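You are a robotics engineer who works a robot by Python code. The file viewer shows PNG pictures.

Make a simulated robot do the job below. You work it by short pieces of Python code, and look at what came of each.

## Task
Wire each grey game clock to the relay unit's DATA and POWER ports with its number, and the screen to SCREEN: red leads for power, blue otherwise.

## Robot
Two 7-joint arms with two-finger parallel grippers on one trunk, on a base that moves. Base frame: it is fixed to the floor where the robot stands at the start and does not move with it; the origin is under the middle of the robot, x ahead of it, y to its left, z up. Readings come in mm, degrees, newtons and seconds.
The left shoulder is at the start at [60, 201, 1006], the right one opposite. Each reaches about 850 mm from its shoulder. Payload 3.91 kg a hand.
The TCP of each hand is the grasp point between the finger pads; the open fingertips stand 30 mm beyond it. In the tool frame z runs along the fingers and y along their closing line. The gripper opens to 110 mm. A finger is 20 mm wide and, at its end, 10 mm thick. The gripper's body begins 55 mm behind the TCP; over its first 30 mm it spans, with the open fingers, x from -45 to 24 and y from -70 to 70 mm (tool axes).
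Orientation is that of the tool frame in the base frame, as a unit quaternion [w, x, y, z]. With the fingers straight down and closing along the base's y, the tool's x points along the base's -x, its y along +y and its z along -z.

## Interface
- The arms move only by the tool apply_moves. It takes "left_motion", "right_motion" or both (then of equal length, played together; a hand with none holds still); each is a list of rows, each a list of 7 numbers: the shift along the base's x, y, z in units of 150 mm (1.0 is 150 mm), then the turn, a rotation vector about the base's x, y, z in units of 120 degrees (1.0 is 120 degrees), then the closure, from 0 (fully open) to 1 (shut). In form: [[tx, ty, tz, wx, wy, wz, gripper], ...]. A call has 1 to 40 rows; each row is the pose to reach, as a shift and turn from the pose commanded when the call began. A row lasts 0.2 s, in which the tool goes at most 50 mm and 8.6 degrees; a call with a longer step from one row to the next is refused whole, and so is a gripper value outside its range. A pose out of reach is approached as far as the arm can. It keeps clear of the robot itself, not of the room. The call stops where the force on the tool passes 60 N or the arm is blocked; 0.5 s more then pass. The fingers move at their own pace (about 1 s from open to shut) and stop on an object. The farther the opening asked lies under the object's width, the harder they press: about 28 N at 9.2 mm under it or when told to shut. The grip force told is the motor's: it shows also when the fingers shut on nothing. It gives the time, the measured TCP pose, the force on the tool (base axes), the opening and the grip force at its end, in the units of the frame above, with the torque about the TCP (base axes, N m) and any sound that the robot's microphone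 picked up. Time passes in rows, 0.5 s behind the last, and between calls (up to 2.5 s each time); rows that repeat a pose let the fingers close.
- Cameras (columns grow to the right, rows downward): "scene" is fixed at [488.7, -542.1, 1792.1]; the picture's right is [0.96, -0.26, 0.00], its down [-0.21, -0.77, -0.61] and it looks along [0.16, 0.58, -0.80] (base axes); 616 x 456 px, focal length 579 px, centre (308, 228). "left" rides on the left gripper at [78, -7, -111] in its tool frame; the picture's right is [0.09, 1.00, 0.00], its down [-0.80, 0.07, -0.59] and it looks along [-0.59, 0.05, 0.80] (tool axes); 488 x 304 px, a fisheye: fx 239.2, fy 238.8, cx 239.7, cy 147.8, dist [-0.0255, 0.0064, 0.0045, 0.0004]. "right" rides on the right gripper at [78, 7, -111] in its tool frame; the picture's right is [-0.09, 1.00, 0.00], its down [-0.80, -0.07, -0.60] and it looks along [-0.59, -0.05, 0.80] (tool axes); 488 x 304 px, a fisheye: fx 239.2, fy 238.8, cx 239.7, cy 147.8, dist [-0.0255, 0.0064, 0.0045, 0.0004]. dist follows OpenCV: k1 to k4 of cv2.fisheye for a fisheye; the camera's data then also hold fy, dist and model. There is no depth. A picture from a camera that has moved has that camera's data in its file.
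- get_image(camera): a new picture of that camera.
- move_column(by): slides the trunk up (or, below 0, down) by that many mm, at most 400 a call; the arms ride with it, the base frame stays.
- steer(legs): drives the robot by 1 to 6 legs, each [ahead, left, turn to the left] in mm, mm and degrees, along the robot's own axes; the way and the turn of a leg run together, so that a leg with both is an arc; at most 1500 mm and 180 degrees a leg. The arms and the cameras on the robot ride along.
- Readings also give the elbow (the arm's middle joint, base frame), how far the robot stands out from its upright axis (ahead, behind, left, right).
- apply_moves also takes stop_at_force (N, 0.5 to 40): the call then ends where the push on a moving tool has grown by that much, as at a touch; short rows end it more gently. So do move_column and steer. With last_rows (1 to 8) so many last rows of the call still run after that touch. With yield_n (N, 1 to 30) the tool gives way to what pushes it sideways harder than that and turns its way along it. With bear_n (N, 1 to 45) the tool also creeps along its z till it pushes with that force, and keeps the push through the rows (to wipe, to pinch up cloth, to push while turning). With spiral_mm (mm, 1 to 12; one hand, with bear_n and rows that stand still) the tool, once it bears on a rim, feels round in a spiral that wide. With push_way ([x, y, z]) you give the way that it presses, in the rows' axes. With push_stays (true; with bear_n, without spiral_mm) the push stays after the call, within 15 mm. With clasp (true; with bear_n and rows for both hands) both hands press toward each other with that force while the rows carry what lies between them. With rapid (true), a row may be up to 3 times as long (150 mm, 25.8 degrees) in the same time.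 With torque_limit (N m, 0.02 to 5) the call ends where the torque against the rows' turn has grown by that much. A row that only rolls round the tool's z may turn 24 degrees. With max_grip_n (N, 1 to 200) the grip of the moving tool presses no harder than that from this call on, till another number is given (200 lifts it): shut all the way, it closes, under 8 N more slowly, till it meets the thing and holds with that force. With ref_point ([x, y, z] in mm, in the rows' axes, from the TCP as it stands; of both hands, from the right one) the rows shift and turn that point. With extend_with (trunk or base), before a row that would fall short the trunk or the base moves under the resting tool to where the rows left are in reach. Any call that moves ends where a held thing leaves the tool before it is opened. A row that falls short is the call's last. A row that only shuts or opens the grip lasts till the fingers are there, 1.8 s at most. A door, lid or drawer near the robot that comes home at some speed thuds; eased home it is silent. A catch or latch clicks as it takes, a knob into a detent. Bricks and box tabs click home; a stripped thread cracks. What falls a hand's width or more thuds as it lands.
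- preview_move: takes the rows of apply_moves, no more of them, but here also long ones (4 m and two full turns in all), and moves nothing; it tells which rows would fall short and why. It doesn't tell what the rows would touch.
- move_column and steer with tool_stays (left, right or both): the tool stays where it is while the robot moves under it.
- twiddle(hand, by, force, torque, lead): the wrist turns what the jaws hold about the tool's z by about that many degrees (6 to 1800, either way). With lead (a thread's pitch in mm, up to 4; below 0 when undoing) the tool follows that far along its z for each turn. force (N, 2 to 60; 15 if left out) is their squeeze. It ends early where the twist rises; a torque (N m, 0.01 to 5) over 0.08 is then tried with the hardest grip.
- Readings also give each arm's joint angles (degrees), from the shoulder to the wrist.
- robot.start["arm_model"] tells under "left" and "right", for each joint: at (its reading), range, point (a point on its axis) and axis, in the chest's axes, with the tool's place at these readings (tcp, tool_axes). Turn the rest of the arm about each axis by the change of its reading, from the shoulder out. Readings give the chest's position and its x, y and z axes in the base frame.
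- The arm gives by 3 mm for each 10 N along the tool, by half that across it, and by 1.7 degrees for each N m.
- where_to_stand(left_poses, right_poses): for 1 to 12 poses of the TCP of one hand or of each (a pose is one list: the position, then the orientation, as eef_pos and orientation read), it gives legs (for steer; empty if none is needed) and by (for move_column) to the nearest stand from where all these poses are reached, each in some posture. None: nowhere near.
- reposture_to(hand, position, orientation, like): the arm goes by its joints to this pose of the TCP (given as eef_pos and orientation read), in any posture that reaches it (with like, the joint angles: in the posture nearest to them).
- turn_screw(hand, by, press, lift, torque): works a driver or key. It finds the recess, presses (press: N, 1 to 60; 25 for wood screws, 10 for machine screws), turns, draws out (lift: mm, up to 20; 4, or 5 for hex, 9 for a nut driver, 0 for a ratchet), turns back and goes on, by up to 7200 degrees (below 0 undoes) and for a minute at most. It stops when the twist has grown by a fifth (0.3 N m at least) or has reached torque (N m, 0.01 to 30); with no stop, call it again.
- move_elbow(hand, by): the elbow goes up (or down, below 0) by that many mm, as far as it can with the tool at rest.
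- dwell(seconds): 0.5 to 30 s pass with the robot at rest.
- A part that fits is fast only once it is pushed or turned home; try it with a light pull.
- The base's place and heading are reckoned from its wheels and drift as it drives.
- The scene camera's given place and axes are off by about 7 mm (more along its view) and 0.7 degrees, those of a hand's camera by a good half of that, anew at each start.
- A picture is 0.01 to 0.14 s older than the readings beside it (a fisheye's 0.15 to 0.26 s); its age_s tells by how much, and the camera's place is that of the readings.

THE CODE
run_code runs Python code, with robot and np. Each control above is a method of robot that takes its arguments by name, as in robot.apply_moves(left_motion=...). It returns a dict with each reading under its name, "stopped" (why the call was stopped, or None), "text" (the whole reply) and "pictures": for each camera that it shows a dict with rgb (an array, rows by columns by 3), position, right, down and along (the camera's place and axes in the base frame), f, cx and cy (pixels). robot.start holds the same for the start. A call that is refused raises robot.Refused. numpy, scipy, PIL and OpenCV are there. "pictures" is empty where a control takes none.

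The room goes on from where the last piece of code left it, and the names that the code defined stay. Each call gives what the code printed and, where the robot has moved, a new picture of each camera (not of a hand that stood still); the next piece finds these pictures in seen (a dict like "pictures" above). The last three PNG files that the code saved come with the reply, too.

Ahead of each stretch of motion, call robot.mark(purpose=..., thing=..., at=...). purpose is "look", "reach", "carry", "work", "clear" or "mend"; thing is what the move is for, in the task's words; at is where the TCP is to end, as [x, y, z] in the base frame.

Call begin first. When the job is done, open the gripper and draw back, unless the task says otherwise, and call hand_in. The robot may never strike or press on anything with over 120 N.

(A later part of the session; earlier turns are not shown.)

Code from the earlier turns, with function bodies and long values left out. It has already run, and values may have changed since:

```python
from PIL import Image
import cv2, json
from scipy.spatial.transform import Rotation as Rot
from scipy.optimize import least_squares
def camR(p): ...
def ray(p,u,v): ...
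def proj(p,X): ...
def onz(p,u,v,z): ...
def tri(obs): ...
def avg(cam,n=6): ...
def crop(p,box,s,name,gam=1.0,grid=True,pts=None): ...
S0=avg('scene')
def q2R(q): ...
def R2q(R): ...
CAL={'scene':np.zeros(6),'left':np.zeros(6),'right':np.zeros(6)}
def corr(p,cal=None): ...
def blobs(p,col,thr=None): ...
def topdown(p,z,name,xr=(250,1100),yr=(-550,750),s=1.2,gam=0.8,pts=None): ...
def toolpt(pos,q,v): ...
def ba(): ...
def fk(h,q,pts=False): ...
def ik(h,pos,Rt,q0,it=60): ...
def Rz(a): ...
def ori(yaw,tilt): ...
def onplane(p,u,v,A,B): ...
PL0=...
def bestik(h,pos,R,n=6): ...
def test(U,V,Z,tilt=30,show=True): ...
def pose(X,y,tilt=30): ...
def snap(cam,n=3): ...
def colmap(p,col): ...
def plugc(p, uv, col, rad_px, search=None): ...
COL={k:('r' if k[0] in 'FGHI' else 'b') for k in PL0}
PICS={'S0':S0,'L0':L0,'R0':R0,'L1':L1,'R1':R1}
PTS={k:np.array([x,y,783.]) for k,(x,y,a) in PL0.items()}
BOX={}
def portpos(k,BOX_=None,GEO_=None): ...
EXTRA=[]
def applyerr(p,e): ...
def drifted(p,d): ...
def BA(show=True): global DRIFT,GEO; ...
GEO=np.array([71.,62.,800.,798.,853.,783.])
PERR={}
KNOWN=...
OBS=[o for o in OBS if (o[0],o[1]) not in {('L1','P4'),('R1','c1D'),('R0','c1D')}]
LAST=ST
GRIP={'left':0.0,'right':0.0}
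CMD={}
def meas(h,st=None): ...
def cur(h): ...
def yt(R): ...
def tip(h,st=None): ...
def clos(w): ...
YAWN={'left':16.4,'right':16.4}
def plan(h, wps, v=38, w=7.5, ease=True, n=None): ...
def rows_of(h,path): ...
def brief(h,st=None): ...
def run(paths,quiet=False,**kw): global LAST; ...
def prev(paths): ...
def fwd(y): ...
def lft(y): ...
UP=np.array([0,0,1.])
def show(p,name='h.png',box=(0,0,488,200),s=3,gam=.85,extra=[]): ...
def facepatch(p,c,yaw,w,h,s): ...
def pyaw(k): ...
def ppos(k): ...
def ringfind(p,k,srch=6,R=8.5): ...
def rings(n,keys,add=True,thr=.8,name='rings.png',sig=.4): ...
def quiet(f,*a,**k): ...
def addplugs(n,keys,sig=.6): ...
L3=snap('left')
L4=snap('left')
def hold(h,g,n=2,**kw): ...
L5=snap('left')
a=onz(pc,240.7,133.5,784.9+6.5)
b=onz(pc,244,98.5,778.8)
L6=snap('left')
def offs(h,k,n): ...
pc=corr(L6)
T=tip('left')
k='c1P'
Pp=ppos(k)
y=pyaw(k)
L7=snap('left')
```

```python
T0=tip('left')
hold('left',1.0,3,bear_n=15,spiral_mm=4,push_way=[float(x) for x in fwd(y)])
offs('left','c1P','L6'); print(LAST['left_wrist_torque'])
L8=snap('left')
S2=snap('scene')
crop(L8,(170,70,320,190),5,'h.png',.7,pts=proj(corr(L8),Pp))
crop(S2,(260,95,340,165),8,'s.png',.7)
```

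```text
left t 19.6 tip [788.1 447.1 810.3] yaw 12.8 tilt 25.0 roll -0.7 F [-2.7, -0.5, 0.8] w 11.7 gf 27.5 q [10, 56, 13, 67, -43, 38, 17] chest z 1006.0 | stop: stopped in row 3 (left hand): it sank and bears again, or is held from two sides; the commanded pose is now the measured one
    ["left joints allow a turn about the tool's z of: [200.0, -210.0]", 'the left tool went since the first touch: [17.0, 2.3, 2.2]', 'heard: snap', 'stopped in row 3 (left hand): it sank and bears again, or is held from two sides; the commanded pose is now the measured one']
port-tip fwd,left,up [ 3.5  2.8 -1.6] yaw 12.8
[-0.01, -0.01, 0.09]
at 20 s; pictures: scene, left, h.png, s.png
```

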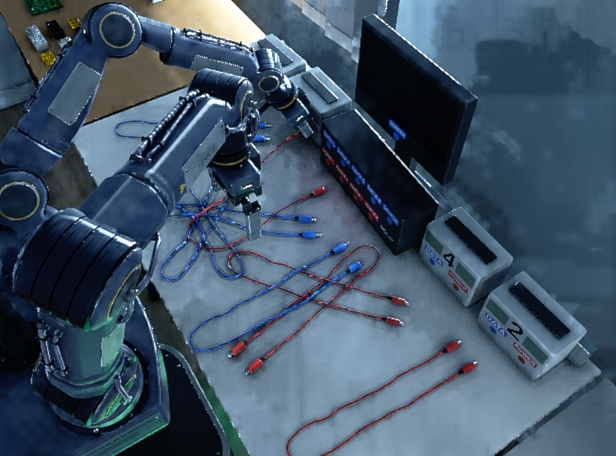

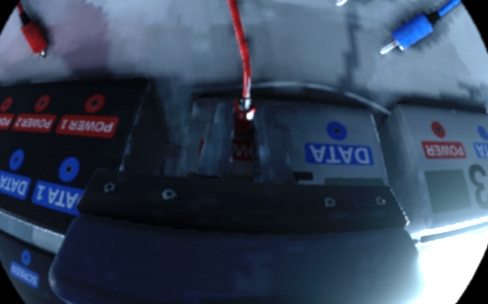

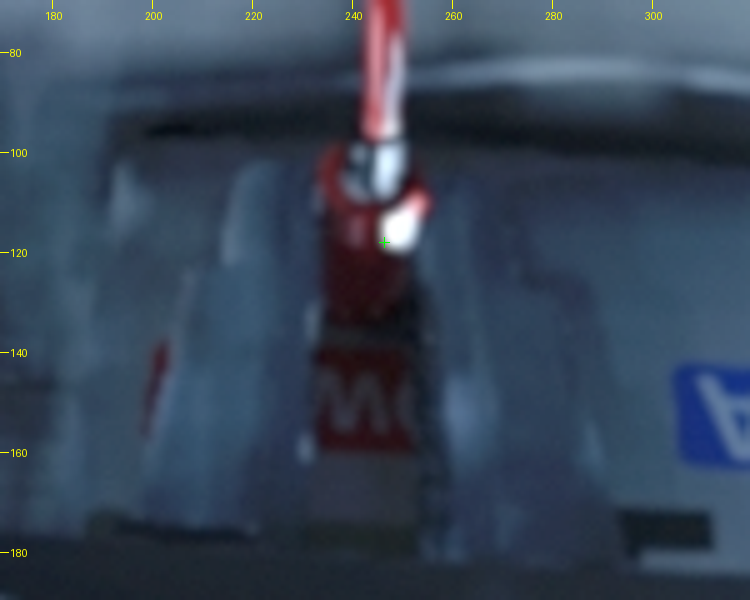

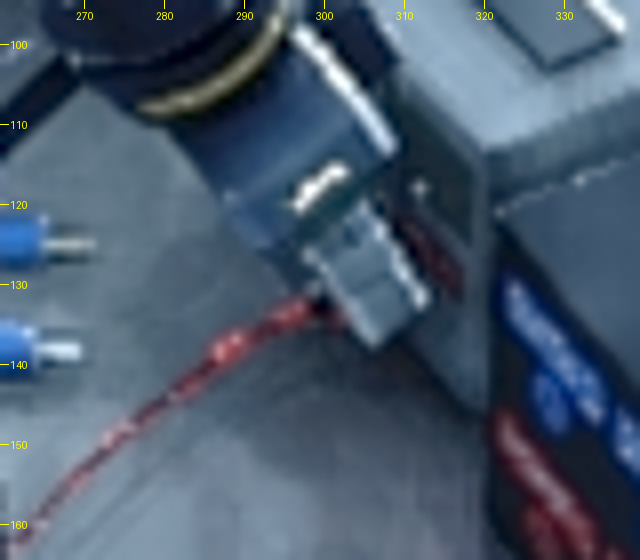

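```python
PICS['L8']=L8
rings('L8',['P1','P2','P3','D1','D2','D3','c3P','c3D'],thr=.75,name=None,add=False)
uv,sc,d,_,_=ringfind(L8,'c1D',srch=12); print(uv,sc,d)
Xn=onz(corr(L8),*uv,GEO[2]); print(Xn-ppos('c1D'),(Xn-ppos('c1D'))@fwd(12.8),(Xn-ppos('c1D'))@lft(12.8))
crop(L8,(0,50,488,304),3,'h.png',.7)
```

```text
P1 [ 94.  102.8] score 0.91 left,up (np.float64(-0.7), np.float64(-0.3)) 
P2 [ 41.7 102.9] score 0.90 left,up (np.float64(-0.9), np.float64(-0.4)) 
P3 [  5.7 103.9] score 0.87 left,up (np.float64(-1.0), np.float64(-0.4)) 
D1 [ 68.3 168.8] score 0.96 left,up (np.float64(-1.0), np.float64(-0.2)) 
D2 [ 15.8 159.2] score 0.95 left,up (np.float64(-1.5), np.float64(-0.4)) 
D3 [-18.1 148.9] score 0.00 left,up (np.float64(-4.7), np.float64(-3.7)) REJ
c3P [437.9 129.2] score 0.96 left,up (np.float64(0.0), np.float64(0.2)) 
c3D [482.2 132.4] score 0.77 left,up (np.float64(0.0), np.float64(0.6)) 
[336.63166887 130.54559778] 0.924032986164093 (np.float64(-4.9), np.float64(2.9))
[ 4.55304904 -1.60129598  0.        ] 4.085138116281435 -2.5702239123090544
at 20 s; pictures: h.png
```

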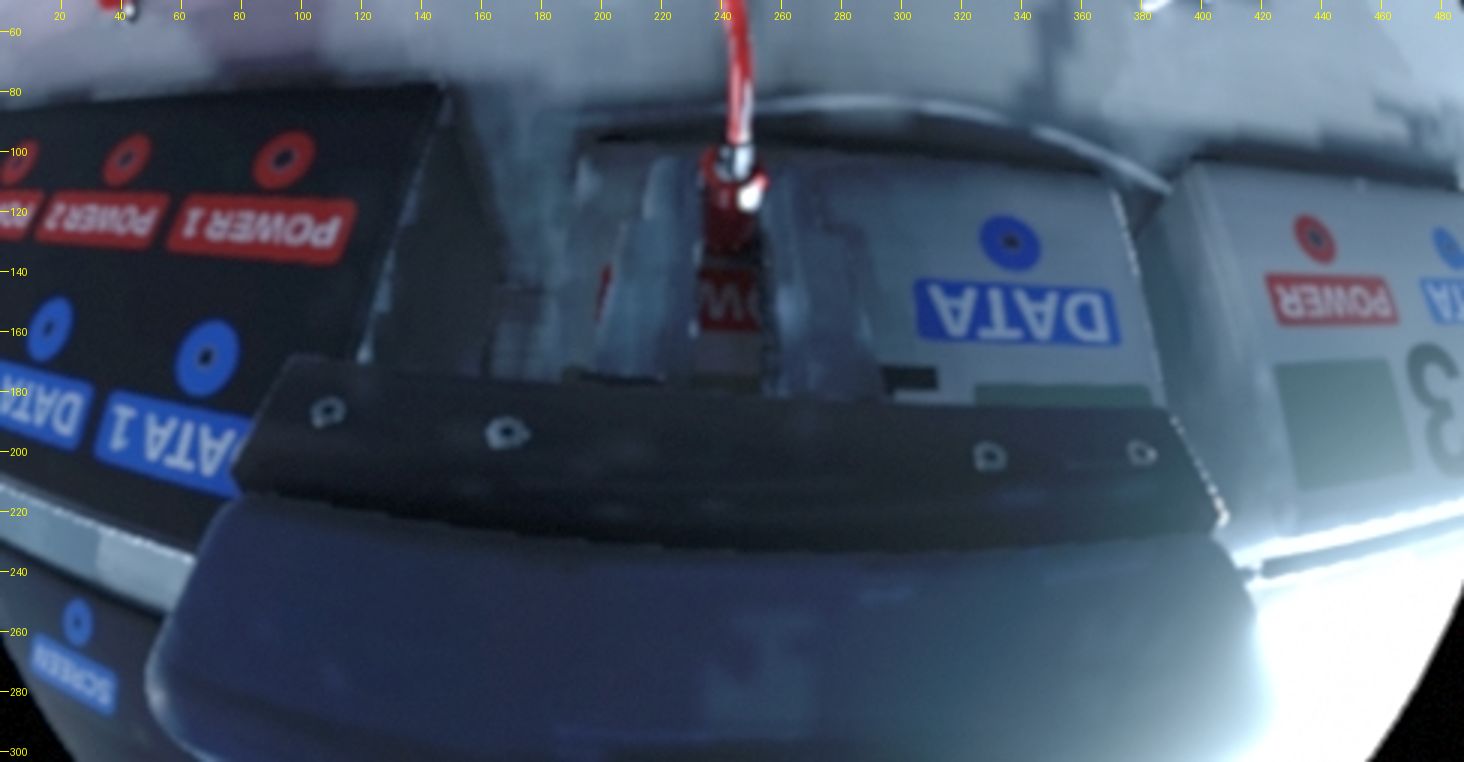

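```python
def shift(h,d,n,g=None,**kw):
    p,R=cur(h); g=GRIP[h] if g is None else g
    return run({h:[(p+np.array(d)*(i+1)/n,R,g,YAWN[h]) for i in range(n)]},**kw)
T0=tip('left')
shift('left',-fwd(15)*6,4,stop_at_force=5)
print((tip('left')-T0)@fwd(15))
L9=snap('left');uv,sc,d,_,_=ringfind(L9,'c1D',srch=12);Xn=onz(corr(L9),*uv,GEO[2]); print((Xn-ppos('c1D'))@fwd(12.8),(Xn-ppos('c1D'))@lft(12.8))
```

```text
left t 20.7 tip [784.3 445.1 810.5] yaw 12.6 tilt 25.2 roll -0.8 F [2.5, 0.3, -0.9] w 11.7 gf 27.9 q [10, 55, 13, 68, -43, 37, 18] chest z 1006.3 | stop: None
    ["left joints allow a turn about the tool's z of: [200.0, -210.0]"]
-4.161941005437599
3.4766182310579854 -1.6900857669329328
at 21 s; pictures: scene, left
```

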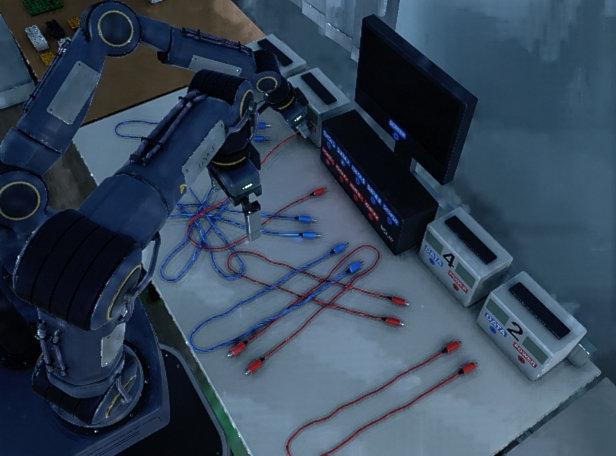

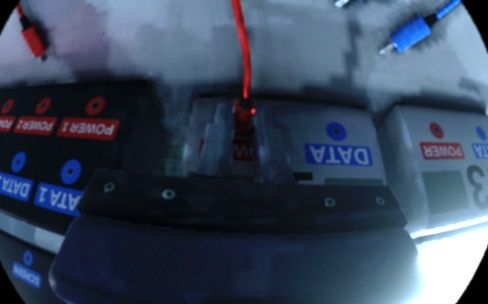

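```python
def side(items,name='h.png'):
    ims=[]
    for p,box,s,*rest in items:
        crop(p,box,s,'/tmp/_x.png',.7,pts=(rest[0] if rest else None)); ims.append(Image.open('/tmp/_x.png').copy())
    a=Image.new('RGB',(sum(i.width for i in ims),max(i.height for i in ims))); x=0
    for i in ims: a.paste(i,(x,0)); x+=i.width
    a.save(name)
side([(L8,(180,80,290,185),6),(L9,(180,80,290,185),6)])
```

```text
at 21 s; pictures: _x.png, h.png
```

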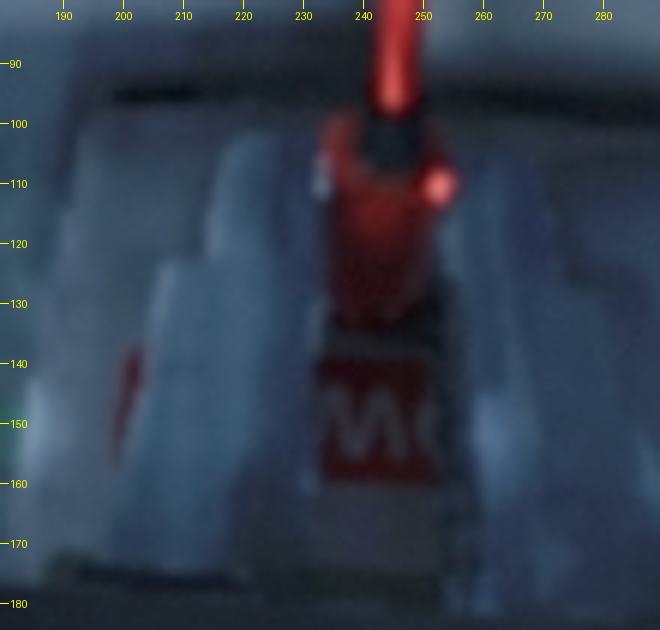

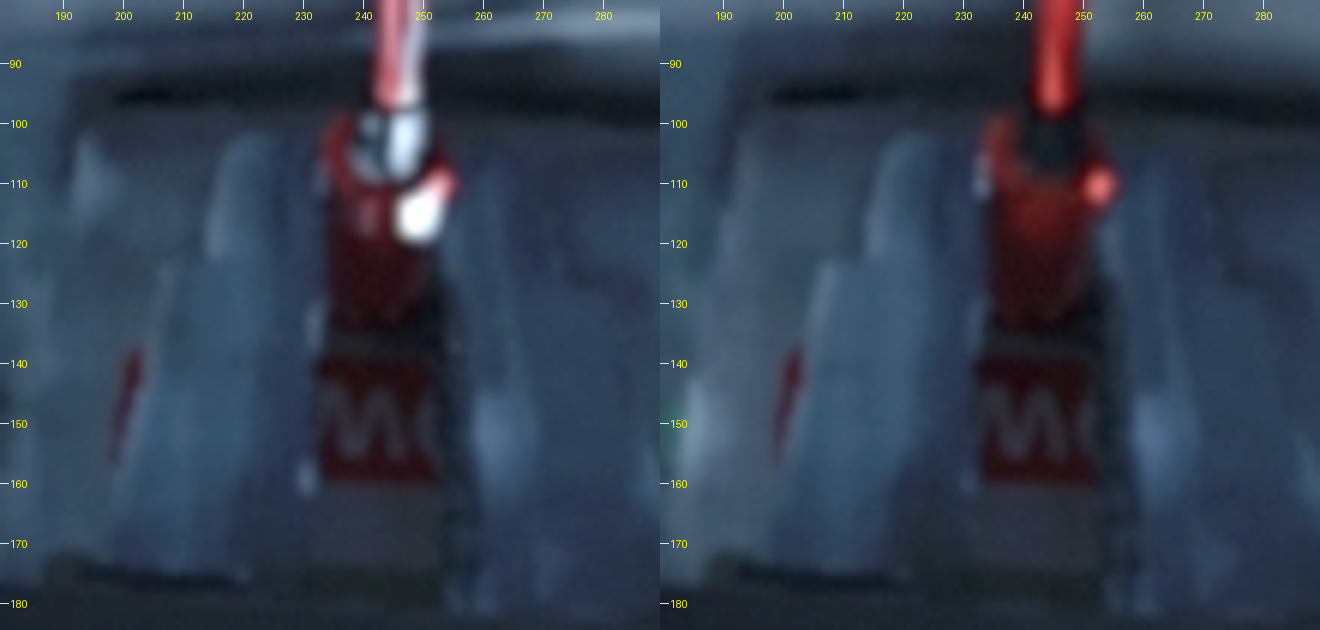

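```python
from scipy.optimize import minimize
ZP=785.2
def cylpts(c,yaw,a,b,r):
    t=np.linspace(0,2*np.pi,16,endpoint=False); ring=r*(np.outer(np.cos(t),lft(yaw))+np.outer(np.sin(t),UP))
    return np.vstack([c+fwd(yaw)*a+ring,c+fwd(yaw)*b+ring])
def fitplug(p,col,x,y,yaw,z=None,srch=6,ys=12):
    z=ZP if z is None else z
    pc=corr(p); c0=np.array([x,y,z]); m=colmap(p,col).astype(np.float32)
    sc=p['f']/np.linalg.norm(c0-p['position']); K=int(np.clip(round(2.5/sc),2,6))
    uv=proj(pc,c0); W=int((32+srch)*sc)+3
    x0,y0=int(max(0,uv[0]-W)),int(max(0,uv[1]-W)); x1,y1=int(min(m.shape[1],uv[0]+W)),int(min(m.shape[0],uv[1]+W))
    w=cv2.resize(m[y0:y1,x0:x1],None,fx=K,fy=K,interpolation=cv2.INTER_CUBIC)
    def poly(P): return np.round(((proj(pc,P)-[x0,y0]+.5)*K-.5)*16).astype(np.int32)
    def draw(im,P,val): cv2.fillConvexPoly(im,cv2.convexHull(poly(P)),val,cv2.LINE_AA,4)
    def score(q):
        c=np.array([q[0],q[1],z]); T=np.zeros(w.shape,np.uint8); M=np.zeros(w.shape,np.uint8)
        behind=(pc['position']-c)@fwd(q[2])<0
        parts=[((-13,13,6.8),255),((-21,-13,3.8),0),((-30,-21,2),150)]
        for (a,b,r),v in (parts if behind else parts[::-1]): draw(T,cylpts(c,q[2],a,b,r),v)
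        draw(M,cylpts(c,q[2],-27,21,12),255)
        T=cv2.GaussianBlur(T.astype(np.float32),(0,0),K*.8); M=M.astype(np.float32); s=M.sum()+1e-6
        a=T-(T*M).sum()/s; b=w-(w*M).sum()/s
        return (a*b*M).sum()/np.sqrt((a*a*M).sum()*(b*b*M).sum()+1e-9)
    g=np.arange(-srch,srch+.1,4 if srch>6 else 3)
    best=max(((score([x+dx,y+dy,yaw+da]),x+dx,y+dy,yaw+da) for dx in g for dy in g for da in np.arange(-ys,ys+.1,12)))
    q0=np.array(best[1:]); r=minimize(lambda q:-score(q),q0,method='Nelder-Mead',options=dict(initial_simplex=np.vstack([q0,q0+np.diag([2,2,6])]),xatol=.1,fatol=1e-4))
    return r.x,-r.fun
PLUG={k:np.array([*PTS[k][:2],PL0[k][2]]) for k in PL0}
def findplugs(p,keys,upd=True,thr=.8,**kw):
    for k in keys:
        q,s=fitplug(p,COL[k],*PLUG[k],**kw); print(k,q.round(1),'score %.2f'%s,'change',(q-PLUG[k]).round(1),'' if s>thr else 'REJ')
        if upd and s>thr: PLUG[k]=q
findplugs(S0,list(PLUG))
findplugs(L3,['H1','H2','C1','C2','K1','B2'],upd=False)
S3=snap('scene'); findplugs(S3,['H2'])
```

```text
C1 [687.6 524.5 -16.6] score 0.95 change [ 0.1 -0.8 -3.6] 
C2 [673.4 478.9 -17.9] score 0.93 change [ 0.1 -0.3 -4.9] 
A1 [421.1 430.3 101.2] score 0.90 change [ 0.8 -0.5  1.2] 
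A2 [466.2 449.8 104.5] score 0.90 change [ 1.  -1.   4.5] 
B1 [595.  415.6  51.3] score 0.93 change [ 0.2 -0.5 -0.7] 
B2 [636.5 393.1  48.3] score 0.93 change [-0.7 -2.  -3.7] 
H1 [749.8 318.9  15.6] score 0.96 change [-2.7 -0.7  0.6] 
H2 [765.5 273.3  16.6] score 0.97 change [-1.9 -0.7  1.6] 
E1 [763.7 111.3  18. ] score 0.95 change [-0.7  0.2 -0. ] 
E2 [779.3  57.1  20.7] score 0.93 change [-0.9 -0.1  2.7] 
F1 [511.3 -56.9 206.1] score 0.97 change [-0.  -0.5  1.1] 
F2 [533.7 -99.1 207.5] score 0.98 change [-0.1 -1.1  2.5] 
G1 [838.6 -41.5 -36. ] score 0.98 change [-0.5  0.8 -1. ] 
G2 [811.4 -81.3 -31.9] score 0.97 change [-0.8 -0.5  3.1] 
I1 [ 899.8 -163.    13.2] score 0.97 change [-1.3 -0.3  0.2] 
I2 [ 911.  -210.1   12.8] score 0.96 change [-1.4 -0.5 -0.2] 
K1 [712.2 208.6 -24.2] score 0.95 change [-1.9  1.2 -7.2] 
K2 [701.9 167.7 -23.6] score 0.91 change [-0.1  0.6 -6.6] 
H1 [747.7 318.9  13.7] score 0.88 change [-2.1  0.  -1.8] 
H2 [763.1 274.   15.9] score 0.89 change [-2.4  0.7 -0.6] 
C1 [686.4 522.  -15.4] score 0.96 change [-1.2 -2.5  1.2] 
C2 [672.5 477.2 -15.7] score 0.96 change [-0.9 -1.7  2.3] 
K1 [711.9 209.5 -22. ] score 0.90 change [-0.3  1.   2.2] 
B2 [635.6 392.7  47.9] score 0.95 change [-0.8 -0.4 -0.4] 
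H2 [767.7 274.6  12.9] score 0.98 change [ 2.2  1.4 -3.7]
at 21 s; pictures: none, as the robot has not moved
```

```python
def tcp_of(G,y,t=30): return [float(v) for v in np.array(G)-30*ori(y,t)[:,2]]
ZG=784.6   # fingertip middle when it is just clear of the table
def release_wps(h,w=34,back=22,up=34):
    T=tip(h); y=YAWN[h]
    return [(T-fwd(y)*back+UP*up,y,30,clos(w))]
def letgo(h,w=34):
    robot.mark(purpose='clear',thing='plug in its port',at=tcp_of(tip(h)-fwd(YAWN[h])*22+UP*34,YAWN[h]))
    hold(h,clos(w),1,quiet=True)
def grasp_wps(k,yaw=None,w=34,hover=38,ax=-1):
    x,y_,a=PLUG[k]; a=a if yaw is None else yaw; G=np.array([x,y_,ZG])+fwd(a)*ax
    return [(G-fwd(a)*14+UP*hover,a,30,clos(w)),(G-fwd(a)*2+UP*10,a,30,None),(G,a,30,None)]
letgo('left')
W=release_wps('left')+grasp_wps('H2',yaw=14)
robot.mark(purpose='reach',thing='red lead of clock 1, second plug',at=tcp_of(W[-1][0],14))
run({'left':plan('left',W[:-1],v=30)})
La=snap('left'); findplugs(La,['H2'],upd=False); print(W[-1][0])
S4=snap('scene')
side([(La,(170,50,320,190),4),(S4,(240,90,340,200),5)])
```

```text
left t 24.5 tip [765.1 272.4 795.3] yaw 13.6 tilt 30.1 roll -0.1 F [0.0, 0.2, -0.1] w 33.7 gf 0.0 q [-20, 55, -8, 87, -56, 21, 59] chest z 1005.7 | stop: None
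    ["left joints allow a turn about the tool's z of: [240.0, -200.0]"]
H2 [769.2 277.5  13.2] score 0.86 change [1.5 2.8 0.3] 
[766.74130552 274.40416094 784.6       ]
at 24 s; pictures: scene, left, _x.png, h.png
```

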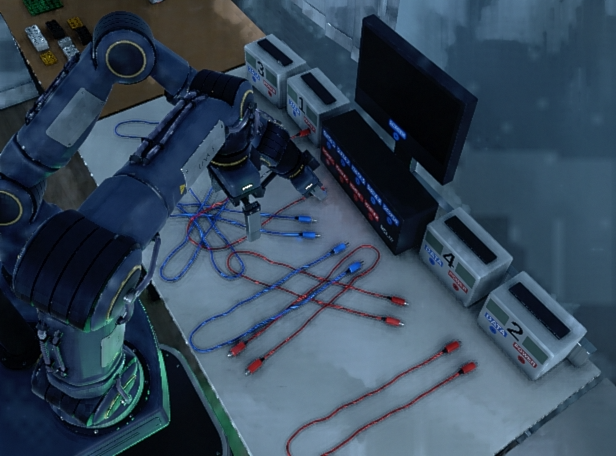

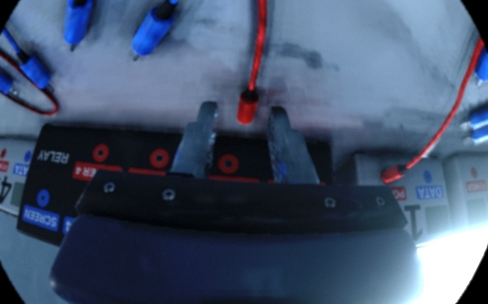

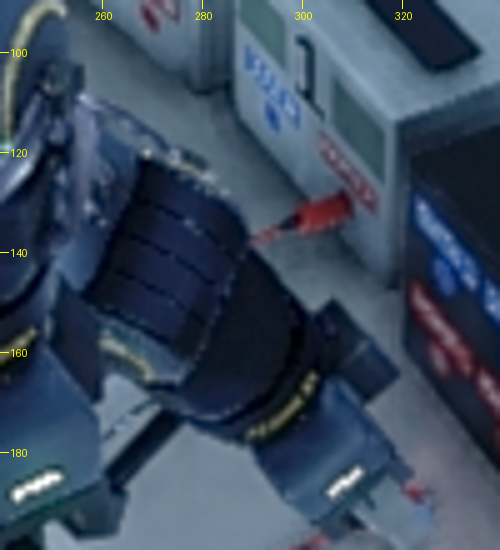

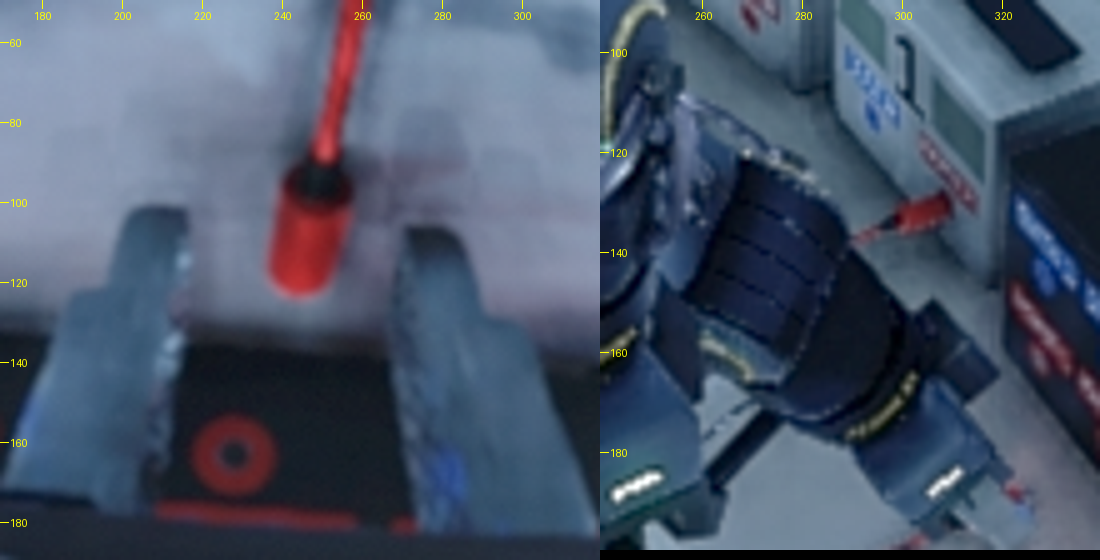

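```python
def cropim(p,box,s,gam=.7,pts=None):
    class F:
        pass
    from PIL import ImageDraw
    x0,y0,x1,y1=box; a=((p['rgb'][y0:y1,x0:x1]/255.)**gam*255).astype(np.uint8)
    im=Image.fromarray(a).resize(((x1-x0)*s,(y1-y0)*s),Image.BICUBIC); d=ImageDraw.Draw(im); st=10 if s>=6 else 20
    for x in range((x0//st+1)*st,x1,st):
        X=(x-x0+.5)*s; d.line([X,0,X,8],fill=(255,255,0)); d.text((X-8,10),str(x),fill=(255,255,0))
    for y in range((y0//st+1)*st,y1,st):
        Y=(y-y0+.5)*s; d.line([0,Y,8,Y],fill=(255,255,0)); d.text((10,Y-5),str(y),fill=(255,255,0))
    if pts is not None:
        for q in np.atleast_2d(pts):
            X=(q[0]-x0+.5)*s;Y=(q[1]-y0+.5)*s; d.line([X-5,Y,X+5,Y],fill=(0,255,0)); d.line([X,Y-5,X,Y+5],fill=(0,255,0))
    return im
def side(items,name='h.png'):
    ims=[cropim(p,box,s,.7,rest[0] if rest else None) for p,box,s,*rest in items]
    a=Image.new('RGB',(sum(i.width for i in ims),max(i.height for i in ims))); x=0
    for i in ims: a.paste(i,(x,0)); x+=i.width
    a.save(name)
HELD={}
def grab(h,k,yaw=None,ax=-.5,zg=None):
    x,y_,a=PLUG[k]; a=a if yaw is None else yaw; a+=360*round((YAWN[h]-a)/360)
    G=np.array([x,y_,ZG if zg is None else zg])+fwd(a)*ax
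    pa=plan(h,[(G,a,30,None)],v=9,w=4); pa.append((pa[-1][0],pa[-1][1],pa[-1][2],pa[-1][3])); pa.append((pa[-1][0],pa[-1][1],1.0,pa[-1][3]))
    run({h:pa}); p=snap(h); T=tip(h); yy=yt(meas(h)[1])[0]
    q,s=fitplug(p,COL[k],T[0],T[1],yy,srch=6,ys=0)
    d=np.r_[q[:2],ZP]-T; HELD[h]=dict(k=k,ax=d@fwd(yy),lat=d@lft(yy),dz=d[2],pic=p)
    print('held',k,'ax %.1f lat %.1f dz %.1f dyaw %.1f score %.2f'%(d@fwd(yy),d@lft(yy),d[2],(q[2]-yy+180)%360-180,s)); return p
def preins(h,k,d=46):
    y=pyaw(k); return ppos(k)-fwd(y)*(d+HELD[h]['ax'])-UP*HELD[h]['dz'],y
PLUG['H2']=np.array([769,277.3,12.5])
Lg=grab('left','H2')
T=tip('left'); G,y=preins('left','P1')
robot.mark(purpose='carry',thing='red lead to relay POWER 1',at=tcp_of(G+fwd(y)*33,y))
run({'left':plan('left',[(T+UP*24-fwd(y)*4+lft(y)*10,y,30,None),(G,y,30,None)],v=20)})
Lp=snap('left');PICS['L10']=Lp
rings('L10',['P2','P3','P4','D2','D3','D4'],add=False,name=None)
side([(Lg,(200,80,290,170),5),(Lp,(200,80,290,170),5,proj(corr(Lp),ppos('P1')))])
```

```text
left t 26.0 tip [767.6 276.3 784.5] yaw 12.3 tilt 30.0 roll 0.0 F [0.3, 0.4, 2.9] w 11.7 gf 28.1 q [-19, 56, -8, 86, -56, 20, 57] chest z 1005.7 | stop: None
    ["left joints allow a turn about the tool's z of: [240.0, -210.0]"]
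held H2 ax 0.5 lat 0.8 dz 0.7 dyaw 1.4 score 0.82
left t 27.3 tip [761.  327.9 807.9] yaw 12.8 tilt 30.0 roll -0.1 F [-1.1, 0.1, 0.2] w 11.6 gf 28.1 q [-10, 51, -2, 87, -55, 23, 49] chest z 1005.8 | stop: None
    ["left joints allow a turn about the tool's z of: [230.0, -220.0]"]
P2 [170.9 141.5] score 0.91 left,up (np.float64(4.2), np.float64(0.5)) 
P3 [109.8 137.4] score 0.91 left,up (np.float64(4.3), np.float64(0.5)) 
P4 [ 62.8 134.4] score 0.92 left,up (np.float64(4.7), np.float64(0.5)) 
D2 [165.9 197.5] score 0.37 left,up (np.float64(7.0), np.float64(-4.9)) REJ
D3 [ 86.3 195.3] score 0.27 left,up (np.float64(-7.0), np.float64(2.9)) REJ
D4 [ 48.6 184.9] score 0.95 left,up (np.float64(4.4), np.float64(0.3))
at 27 s; pictures: scene, left, h.png
```

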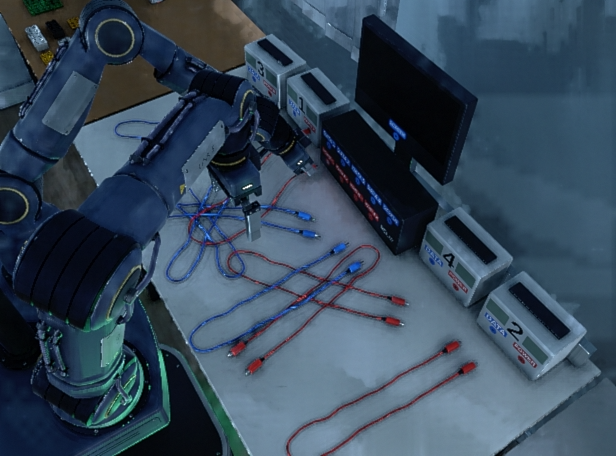

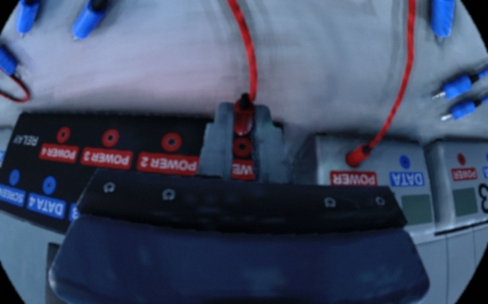

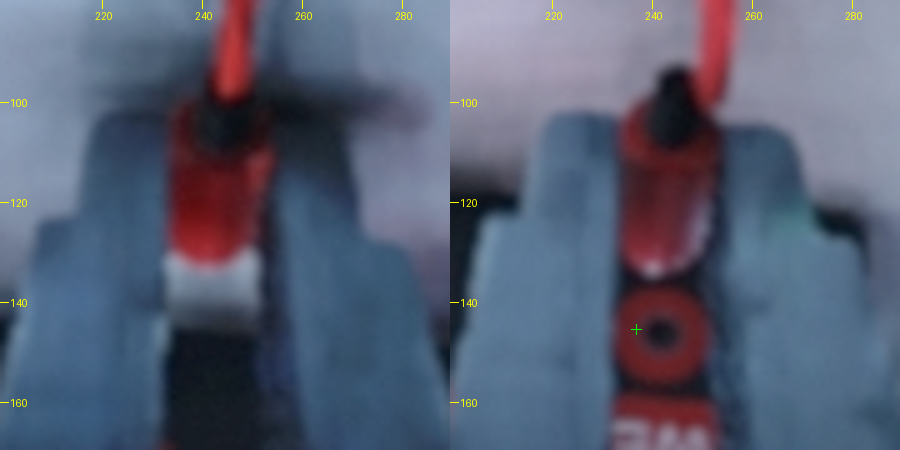

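```python
PICS['La']=La;PICS['Lg']=Lg
rings('La',['P2','P3','P4','SC'],add=False,name=None)
rings('L10',['P1','c1D','c3P'],add=False,name=None)
S5=snap('scene')
for S in (S0,S3,S5):
    PICS['tmp']=S; rings('tmp',['D3','D4','SC','c4D','c4P','c2D'],add=False,name=None)
print(LAST['robot x, y, heading'],LAST['chest position'],LAST['chest axes'])
crop(S5,(140,130,380,310),5,'s.png',.7)
crop(Lp,(0,0,488,200),3,'h.png',.7)
```

```text
P2 [228.  163.3] score 0.92 left,up (np.float64(2.0), np.float64(1.3)) 
P3 [158.9 157.9] score 0.91 left,up (np.float64(1.8), np.float64(1.3)) 
P4 [100.3 152.4] score 0.92 left,up (np.float64(1.9), np.float64(1.2)) 
SC [ 42.6 197.7] score 0.95 left,up (np.float64(1.8), np.float64(1.2)) 
P1 [242.  146.4] score 0.88 left,up (np.float64(4.5), np.float64(0.6)) 
c1D [404.6 161.8] score 0.94 left,up (np.float64(1.1), np.float64(1.6)) 
c3P [461.  158.9] score 0.89 left,up (np.float64(3.4), np.float64(1.2)) 
D3 [357.2 180.3] score 0.67 left,up (np.float64(-0.0), np.float64(1.4)) REJ
D4 [372.6 199.7] score 0.72 left,up (np.float64(0.3), np.float64(0.9)) REJ
SC [389.  220.1] score 0.72 left,up (np.float64(0.2), np.float64(1.0)) REJ
c4D [431.5 260.6] score 0.79 left,up (np.float64(0.5), np.float64(0.9)) REJ
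c4P [455.3 286.4] score 0.81 left,up (np.float64(0.3), np.float64(0.8)) 
c2D [492.5 329.2] score 0.81 left,up (np.float64(-0.1), np.float64(0.7)) 
D3 [357.2 180.3] score 0.68 left,up (np.float64(-0.1), np.float64(1.4)) REJ
D4 [372.6 199.7] score 0.72 left,up (np.float64(0.2), np.float64(0.9)) REJ
SC [389.  220.1] score 0.72 left,up (np.float64(0.3), np.float64(1.0)) REJ
c4D [431.5 260.6] score 0.78 left,up (np.float64(0.5), np.float64(1.0)) REJ
c4P [455.3 286.4] score 0.81 left,up (np.float64(0.3), np.float64(0.7)) 
c2D [492.4 329.2] score 0.82 left,up (np.float64(-0.1), np.float64(0.7)) 
D3 [357.2 180.3] score 0.66 left,up (np.float64(0.0), np.float64(1.4)) REJ
D4 [372.7 199.7] score 0.73 left,up (np.float64(0.1), np.float64(1.0)) REJ
SC [389. 220.] score 0.72 left,up (np.float64(0.4), np.float64(1.1)) REJ
c4D [431.5 260.6] score 0.79 left,up (np.float64(0.5), np.float64(1.0)) REJ
c4P [455.3 286.4] score 0.80 left,up (np.float64(0.3), np.float64(0.7)) 
c2D [492.5 329.2] score 0.81 left,up (np.float64(-0.2), np.float64(0.8)) 
[178.9, 33.7, 16.4] [178.9, 34.3, 1005.8] [[0.9599, 0.2803, -0.002], [-0.2803, 0.9599, 0.0], [0.0019, 0.0006, 1.0]]
at 27 s; pictures: s.png, h.png
```

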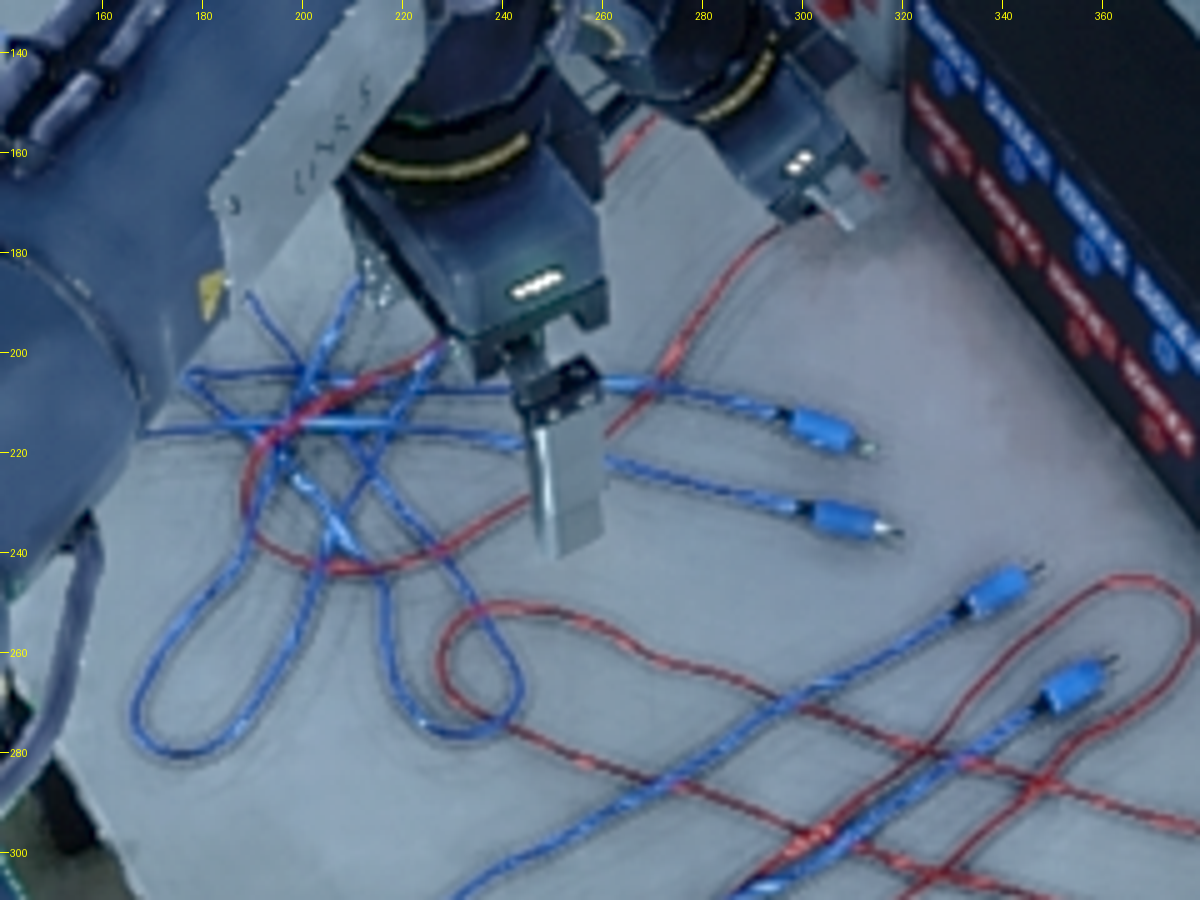

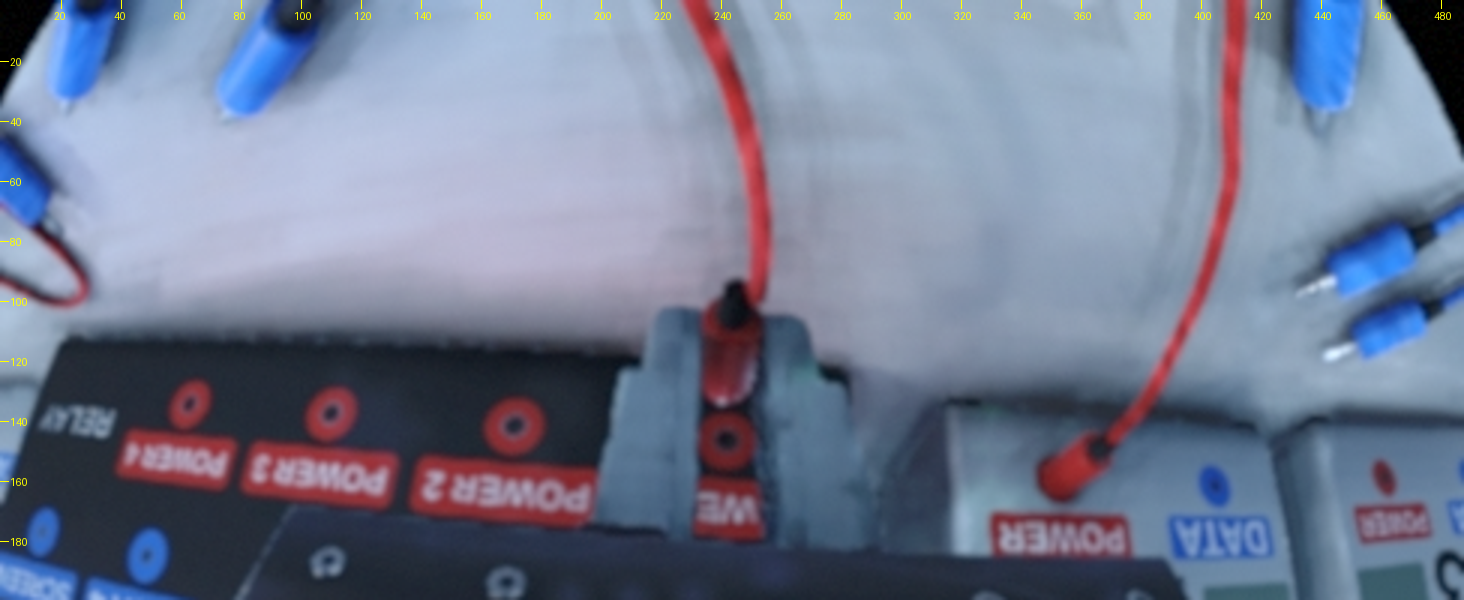

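```python
r=robot.get_image(camera='left'); print(r.keys(), r['pictures']['left']['age_s'],Lp['age_s'], r['pictures']['left']['position'],Lp['position'])
Lp2=snap('left');PICS['L11']=Lp2
rings('L11',['P1','P2','P3','c3P'],add=False,name=None)
side([(Lp,(200,80,290,170),5),(Lp2,(200,80,290,170),5,proj(corr(Lp2),ppos('P1')))])
```

```text
dict_keys(['stopped', 'text', 'taken', 'pictures']) 0.216 0.216 [627.8 291.1 891.9] [627.8 291.1 891.9]
P1 [242.  146.4] score 0.88 left,up (np.float64(4.5), np.float64(0.6)) 
P2 [170.9 141.5] score 0.91 left,up (np.float64(4.2), np.float64(0.5)) 
P3 [109.8 137.4] score 0.91 left,up (np.float64(4.3), np.float64(0.5)) 
c3P [461.  158.9] score 0.89 left,up (np.float64(3.4), np.float64(1.2))
at 27 s; pictures: h.png
```

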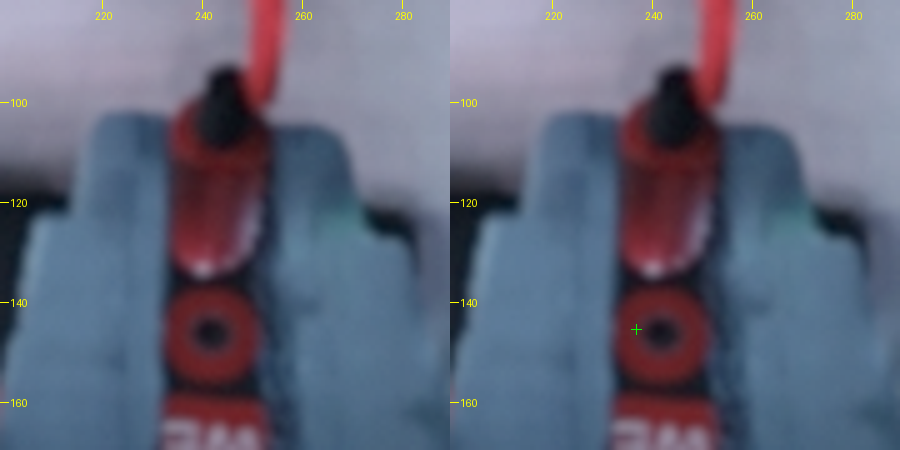

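```python
def dwell(s=.5):
    global LAST
    LAST=robot.dwell(seconds=s); return LAST
dwell(); brief('left')
Lp=snap('left');PICS['L11']=Lp
rings('L11',['P1','P2','P3','P4','D4','c3P'],name=None)
side([(Lg,(200,80,290,170),5),(Lp,(200,80,290,170),5,proj(corr(Lp),ppos('P1')))])
```

```text
left t 27.8 tip [761.  327.5 808. ] yaw 12.8 tilt 30.0 roll -0.1 F [-0.4, -0.1, -0.1] w 11.6 gf 27.6 q [-11, 51, -2, 87, -55, 23, 49] chest z 1005.7 | stop: None
P1 [239.5 146.3] score 0.70 left,up (np.float64(2.0), np.float64(0.6)) REJ
P2 [166.8 141. ] score 0.90 left,up (np.float64(-0.1), np.float64(0.2)) 
P3 [106.3 137. ] score 0.91 left,up (np.float64(-0.2), np.float64(0.2)) 
P4 [ 59.9 134. ] score 0.93 left,up (np.float64(-0.2), np.float64(0.2)) 
D4 [ 45.7 184.4] score 0.95 left,up (np.float64(-0.4), np.float64(0.3)) 
c3P [460.  158.3] score 0.92 left,up (np.float64(1.5), np.float64(0.5))
at 28 s; pictures: scene, h.png
```

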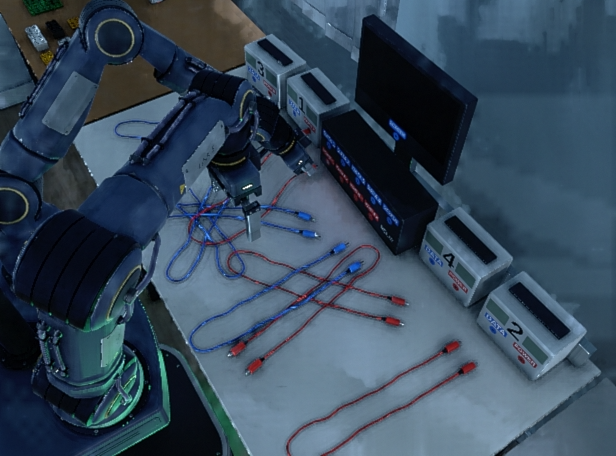

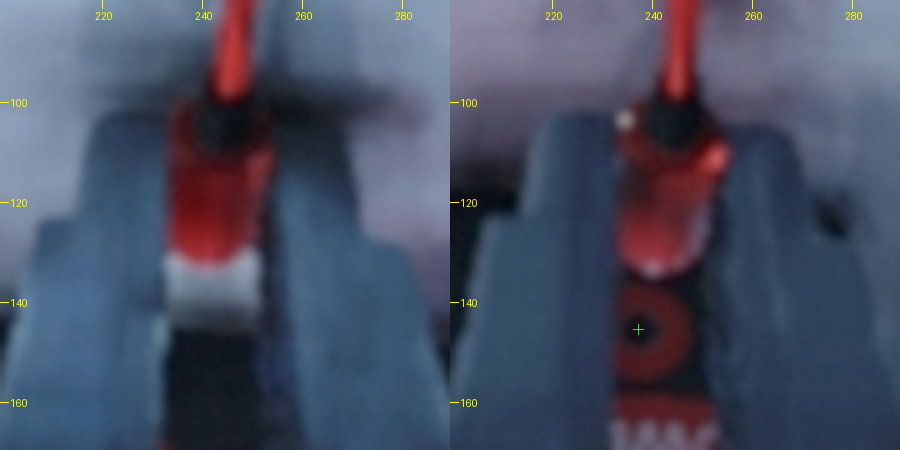

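```python
def push(h,P,y,dz=0,dl=0,F=12,over=7,comp=1.0):
    # P: port; brings the plug on line over the first 10 mm, then presses along the port's axis
    T=tip(h); pc,Rc=cur(h); Tc=pc+30*Rc[:,2]; H=HELD[h]
    e=P-T; lat=e@lft(y)+dl; up=e[2]-H['dz']+dz; dist=e@fwd(y)-H['ax']-13
    c=lft(y)*lat+UP*up; c0=c+(T-Tc)-fwd(y)*((T-Tc)@fwd(y)); c=comp*c+(1-comp)*c0
    print('to go %.1f, lat %.1f, up %.1f'%(dist,lat,up))
    L=dist+over; n=int(np.ceil(L/4)); path=[]; y0,t0=yt(Rc); yy=y+360*round((YAWN[h]-y)/360)
    Rn=Rz(((y-y0+180)%360-180))@Rc; dR=Rot.from_matrix(Rn@Rc.T).as_rotvec()
    for i in range(n):
        s=L*(i+1)/n; a=min(1,s/8); R=Rot.from_rotvec(dR*a).as_matrix()@Rc
        path.append((Tc+fwd(y)*s+c*a-30*R[:,2],R,1.0,yy))
    run({h:path},stop_at_force=F)
    e=P-tip(h); print('barrel to face %.1f lat %.1f up %.1f'%(e@fwd(y)-H['ax']-13,e@lft(y),e[2]-H['dz']),'torque',LAST[h+'_wrist_torque'])
k='P1'; y=pyaw(k)
robot.mark(purpose='work',thing='red lead into relay POWER 1',at=tcp_of(ppos(k)-fwd(y)*13.5,y))
push('left',ppos(k),y,dz=-1.3,dl=-.3,comp=.6)
```

```text
to go 34.3, lat -1.5, up -0.9
left t 30.6 tip [795.9 335.  807.1] yaw 13.0 tilt 30.6 roll 0.0 F [4.8, 2.8, -0.1] w 11.3 gf 28.0 q [-8, 55, 1, 78, -52, 26, 43] chest z 1005.0 | stop: stopped in row 11 (left hand): the force on the tool changed by as much as was asked; the commanded pose now lies on the row's line, as far along as the tool got
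    ["left joints allow a turn about the tool's z of: [220.0, -210.0]", 'heard: snap', "stopped in row 11 (left hand): the force on the tool changed by as much as was asked; the commanded pose now lies on the row's line, as far along as the tool got"]
barrel to face -1.4 lat -0.7 up 1.3 torque [0.03, -0.12, 0.02]
at 31 s; pictures: scene, left
```

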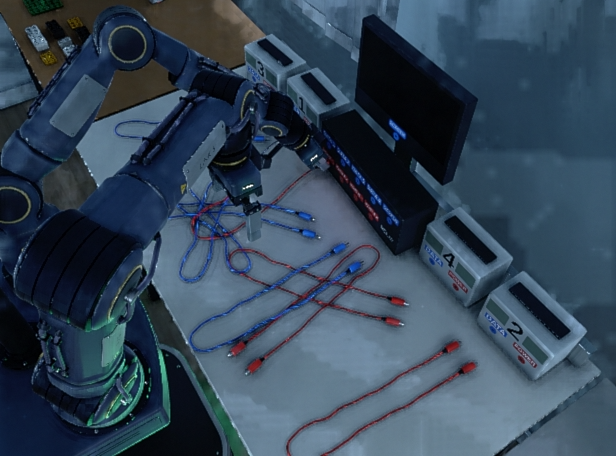

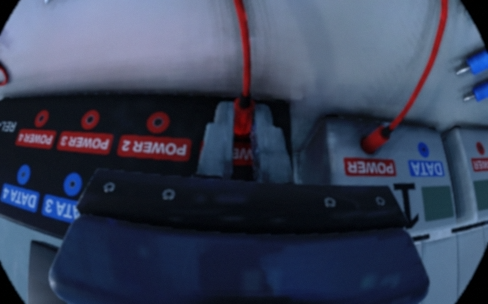

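```python
def refit(f,pics_keys,yawsig=2.0,thr=.8,srch=9):
    obs=[]
    for p,keys in pics_keys:
        for k in keys:
            uv,sc,d,_,_=ringfind(p,k,srch=srch)
            if sc>(thr if p['cam']!='scene' else .55): obs.append((corr(p),k,uv,.4 if p['cam']!='scene' else .7))
    b0=BOX[f].copy()
    def res(b): return np.concatenate([(proj(pc,portpos(k,{f:b}))-uv)/s for pc,k,uv,s in obs]+[(b-b0)/[10,10,yawsig]])
    s=least_squares(res,b0); BOX[f]=s.x; print(f,s.x.round(1),'change',(s.x-b0).round(1),'used',[o[1] for o in obs],'res',s.fun[:-3].round(1))
Lq=snap('left'); PICS['tmp']=Lq; rings('tmp',['P2','P3','P4','D3','D4'],add=False,name=None)
BOX['c1']=np.array([787.5,484.0,14.2]); refit('c1',[(Lp,['c1D'])],yawsig=.5)
findplugs(Lp,['C1','C2'])
# ease out so far that the arm is at rest when a picture is taken
_plan=plan
def plan(h,wps,settle=True,**kw):
    pa=_plan(h,wps,**kw)
    if settle and len(pa)>=3 and kw.get('ease',True):
        (p1,R1_,g1,y1),(p2,R2_,g2,y2)=pa[-2],pa[-1]
        Rm=Rot.from_rotvec(Rot.from_matrix(R2_@R1_.T).as_rotvec()*.92).as_matrix()@R1_
        pa.insert(-1,(p1+(p2-p1)*.92,Rm,g2,y1+(y2-y1)*.92))
    return pa
letgo('left')
W=release_wps('left',back=26,up=40)+grasp_wps('C1',hover=42)
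W.insert(1,(np.array([735,430,860.]),2,30,None))
robot.mark(purpose='reach',thing='blue lead for clock 1, first plug',at=tcp_of(W[-1][0],W[-1][1]))
run({'left':plan('left',W[:-1],v=32)})
La=snap('left'); findplugs(La,['C1'])
```

```text
P2 [157.5 121.9] score 0.89 left,up (np.float64(1.6), np.float64(-0.6)) 
P3 [ 89.6 119.2] score 0.89 left,up (np.float64(1.3), np.float64(-0.5)) 
P4 [ 41.  118.2] score 0.90 left,up (np.float64(1.1), np.float64(-0.5)) 
D3 [ 72.  183.9] score 0.96 left,up (np.float64(1.1), np.float64(-0.2)) 
D4 [ 23.  174.2] score 0.95 left,up (np.float64(0.8), np.float64(-0.2)) 
c1 [786.3 487.7  14.2] change [-1.2  3.7  0. ] used ['c1D'] res [-0. -0.]
C1 [687.4 526.9 -15.4] score 0.93 change [-0.2  2.3  1.2] 
C2 [673.3 481.  -13.6] score 0.94 change [-0.1  2.1  4.3] 
left t 35.8 tip [683.2 525.8 795.5] yaw -15.3 tilt 29.5 roll -0.4 F [-0.2, 0.3, 0.4] w 34.4 gf 0.1 q [42, 51, 36, 79, -36, 36, -34] chest z 1004.9 | stop: None
    ["left joints allow a turn about the tool's z of: [150.0, -270.0]"]
C1 [686.5 524.9 -18.9] score 0.66 change [-0.9 -2.  -3.6] REJ
at 36 s; pictures: scene, left
```

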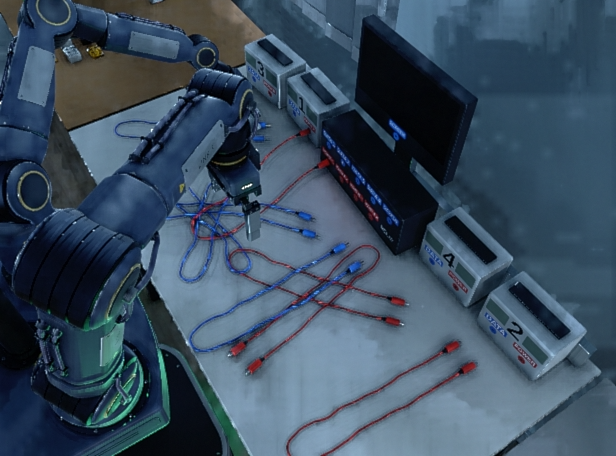

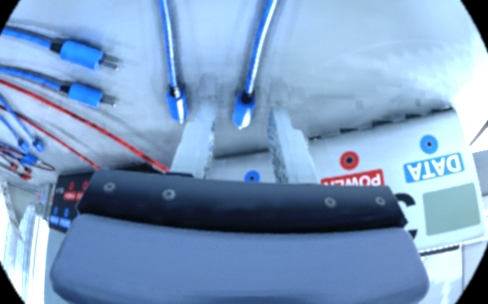

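```python
PLUG['C1']=np.array([687,525.3,-17.]); ZG=785.0
Lg=grab('left','C1')
T=tip('left'); G,y=preins('left','c1D')
robot.mark(purpose='carry',thing='blue lead to clock 1 DATA',at=tcp_of(G+fwd(y)*33,y))
run({'left':plan('left',[(T+UP*22+(G-T)*[.2,.2,0],-8,30,None),(G,y,30,None)],v=20)})
Lp=snap('left');PICS['tmp']=Lp
rings('tmp',['c1D','c3P','c3D','P2','P3'],add=False,name=None)
side([(Lg,(200,80,290,170),5),(Lp,(200,80,290,170),5,proj(corr(Lp),ppos('c1D')))])
```

```text
left t 37.5 tip [684.2 522.1 785. ] yaw -17.1 tilt 29.4 roll -0.0 F [0.0, -0.1, 0.5] w 11.9 gf 28.0 q [42, 52, 36, 78, -36, 36, -36] chest z 1004.9 | stop: None
    ["left joints allow a turn about the tool's z of: [150.0, -270.0]"]
held C1 ax 4.6 lat 1.9 dz 0.2 dyaw 2.2 score 0.84
left t 39.2 tip [729.1 512.  808.5] yaw 14.0 tilt 30.0 roll -0.1 F [0.2, 0.1, 0.3] w 11.9 gf 28.0 q [16, 47, 8, 80, -40, 24, 12] chest z 1004.9 | stop: None
    ["left joints allow a turn about the tool's z of: [200.0, -230.0]"]
c1D [234.1 145.6] score 0.41 left,up (np.float64(-3.8), np.float64(0.7)) REJ
c3P [346.8 143.5] score 0.97 left,up (np.float64(-2.5), np.float64(-0.3)) 
c3D [411.3 144.7] score 0.94 left,up (np.float64(-2.4), np.float64(-0.8)) 
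P2 [ 17.4 125.6] score 0.91 left,up (np.float64(2.4), np.float64(1.7)) 
P3 [ -4.5 118.1] score 0.35 left,up (np.float64(7.0), np.float64(-6.8)) REJ
at 39 s; pictures: scene, left, h.png
```

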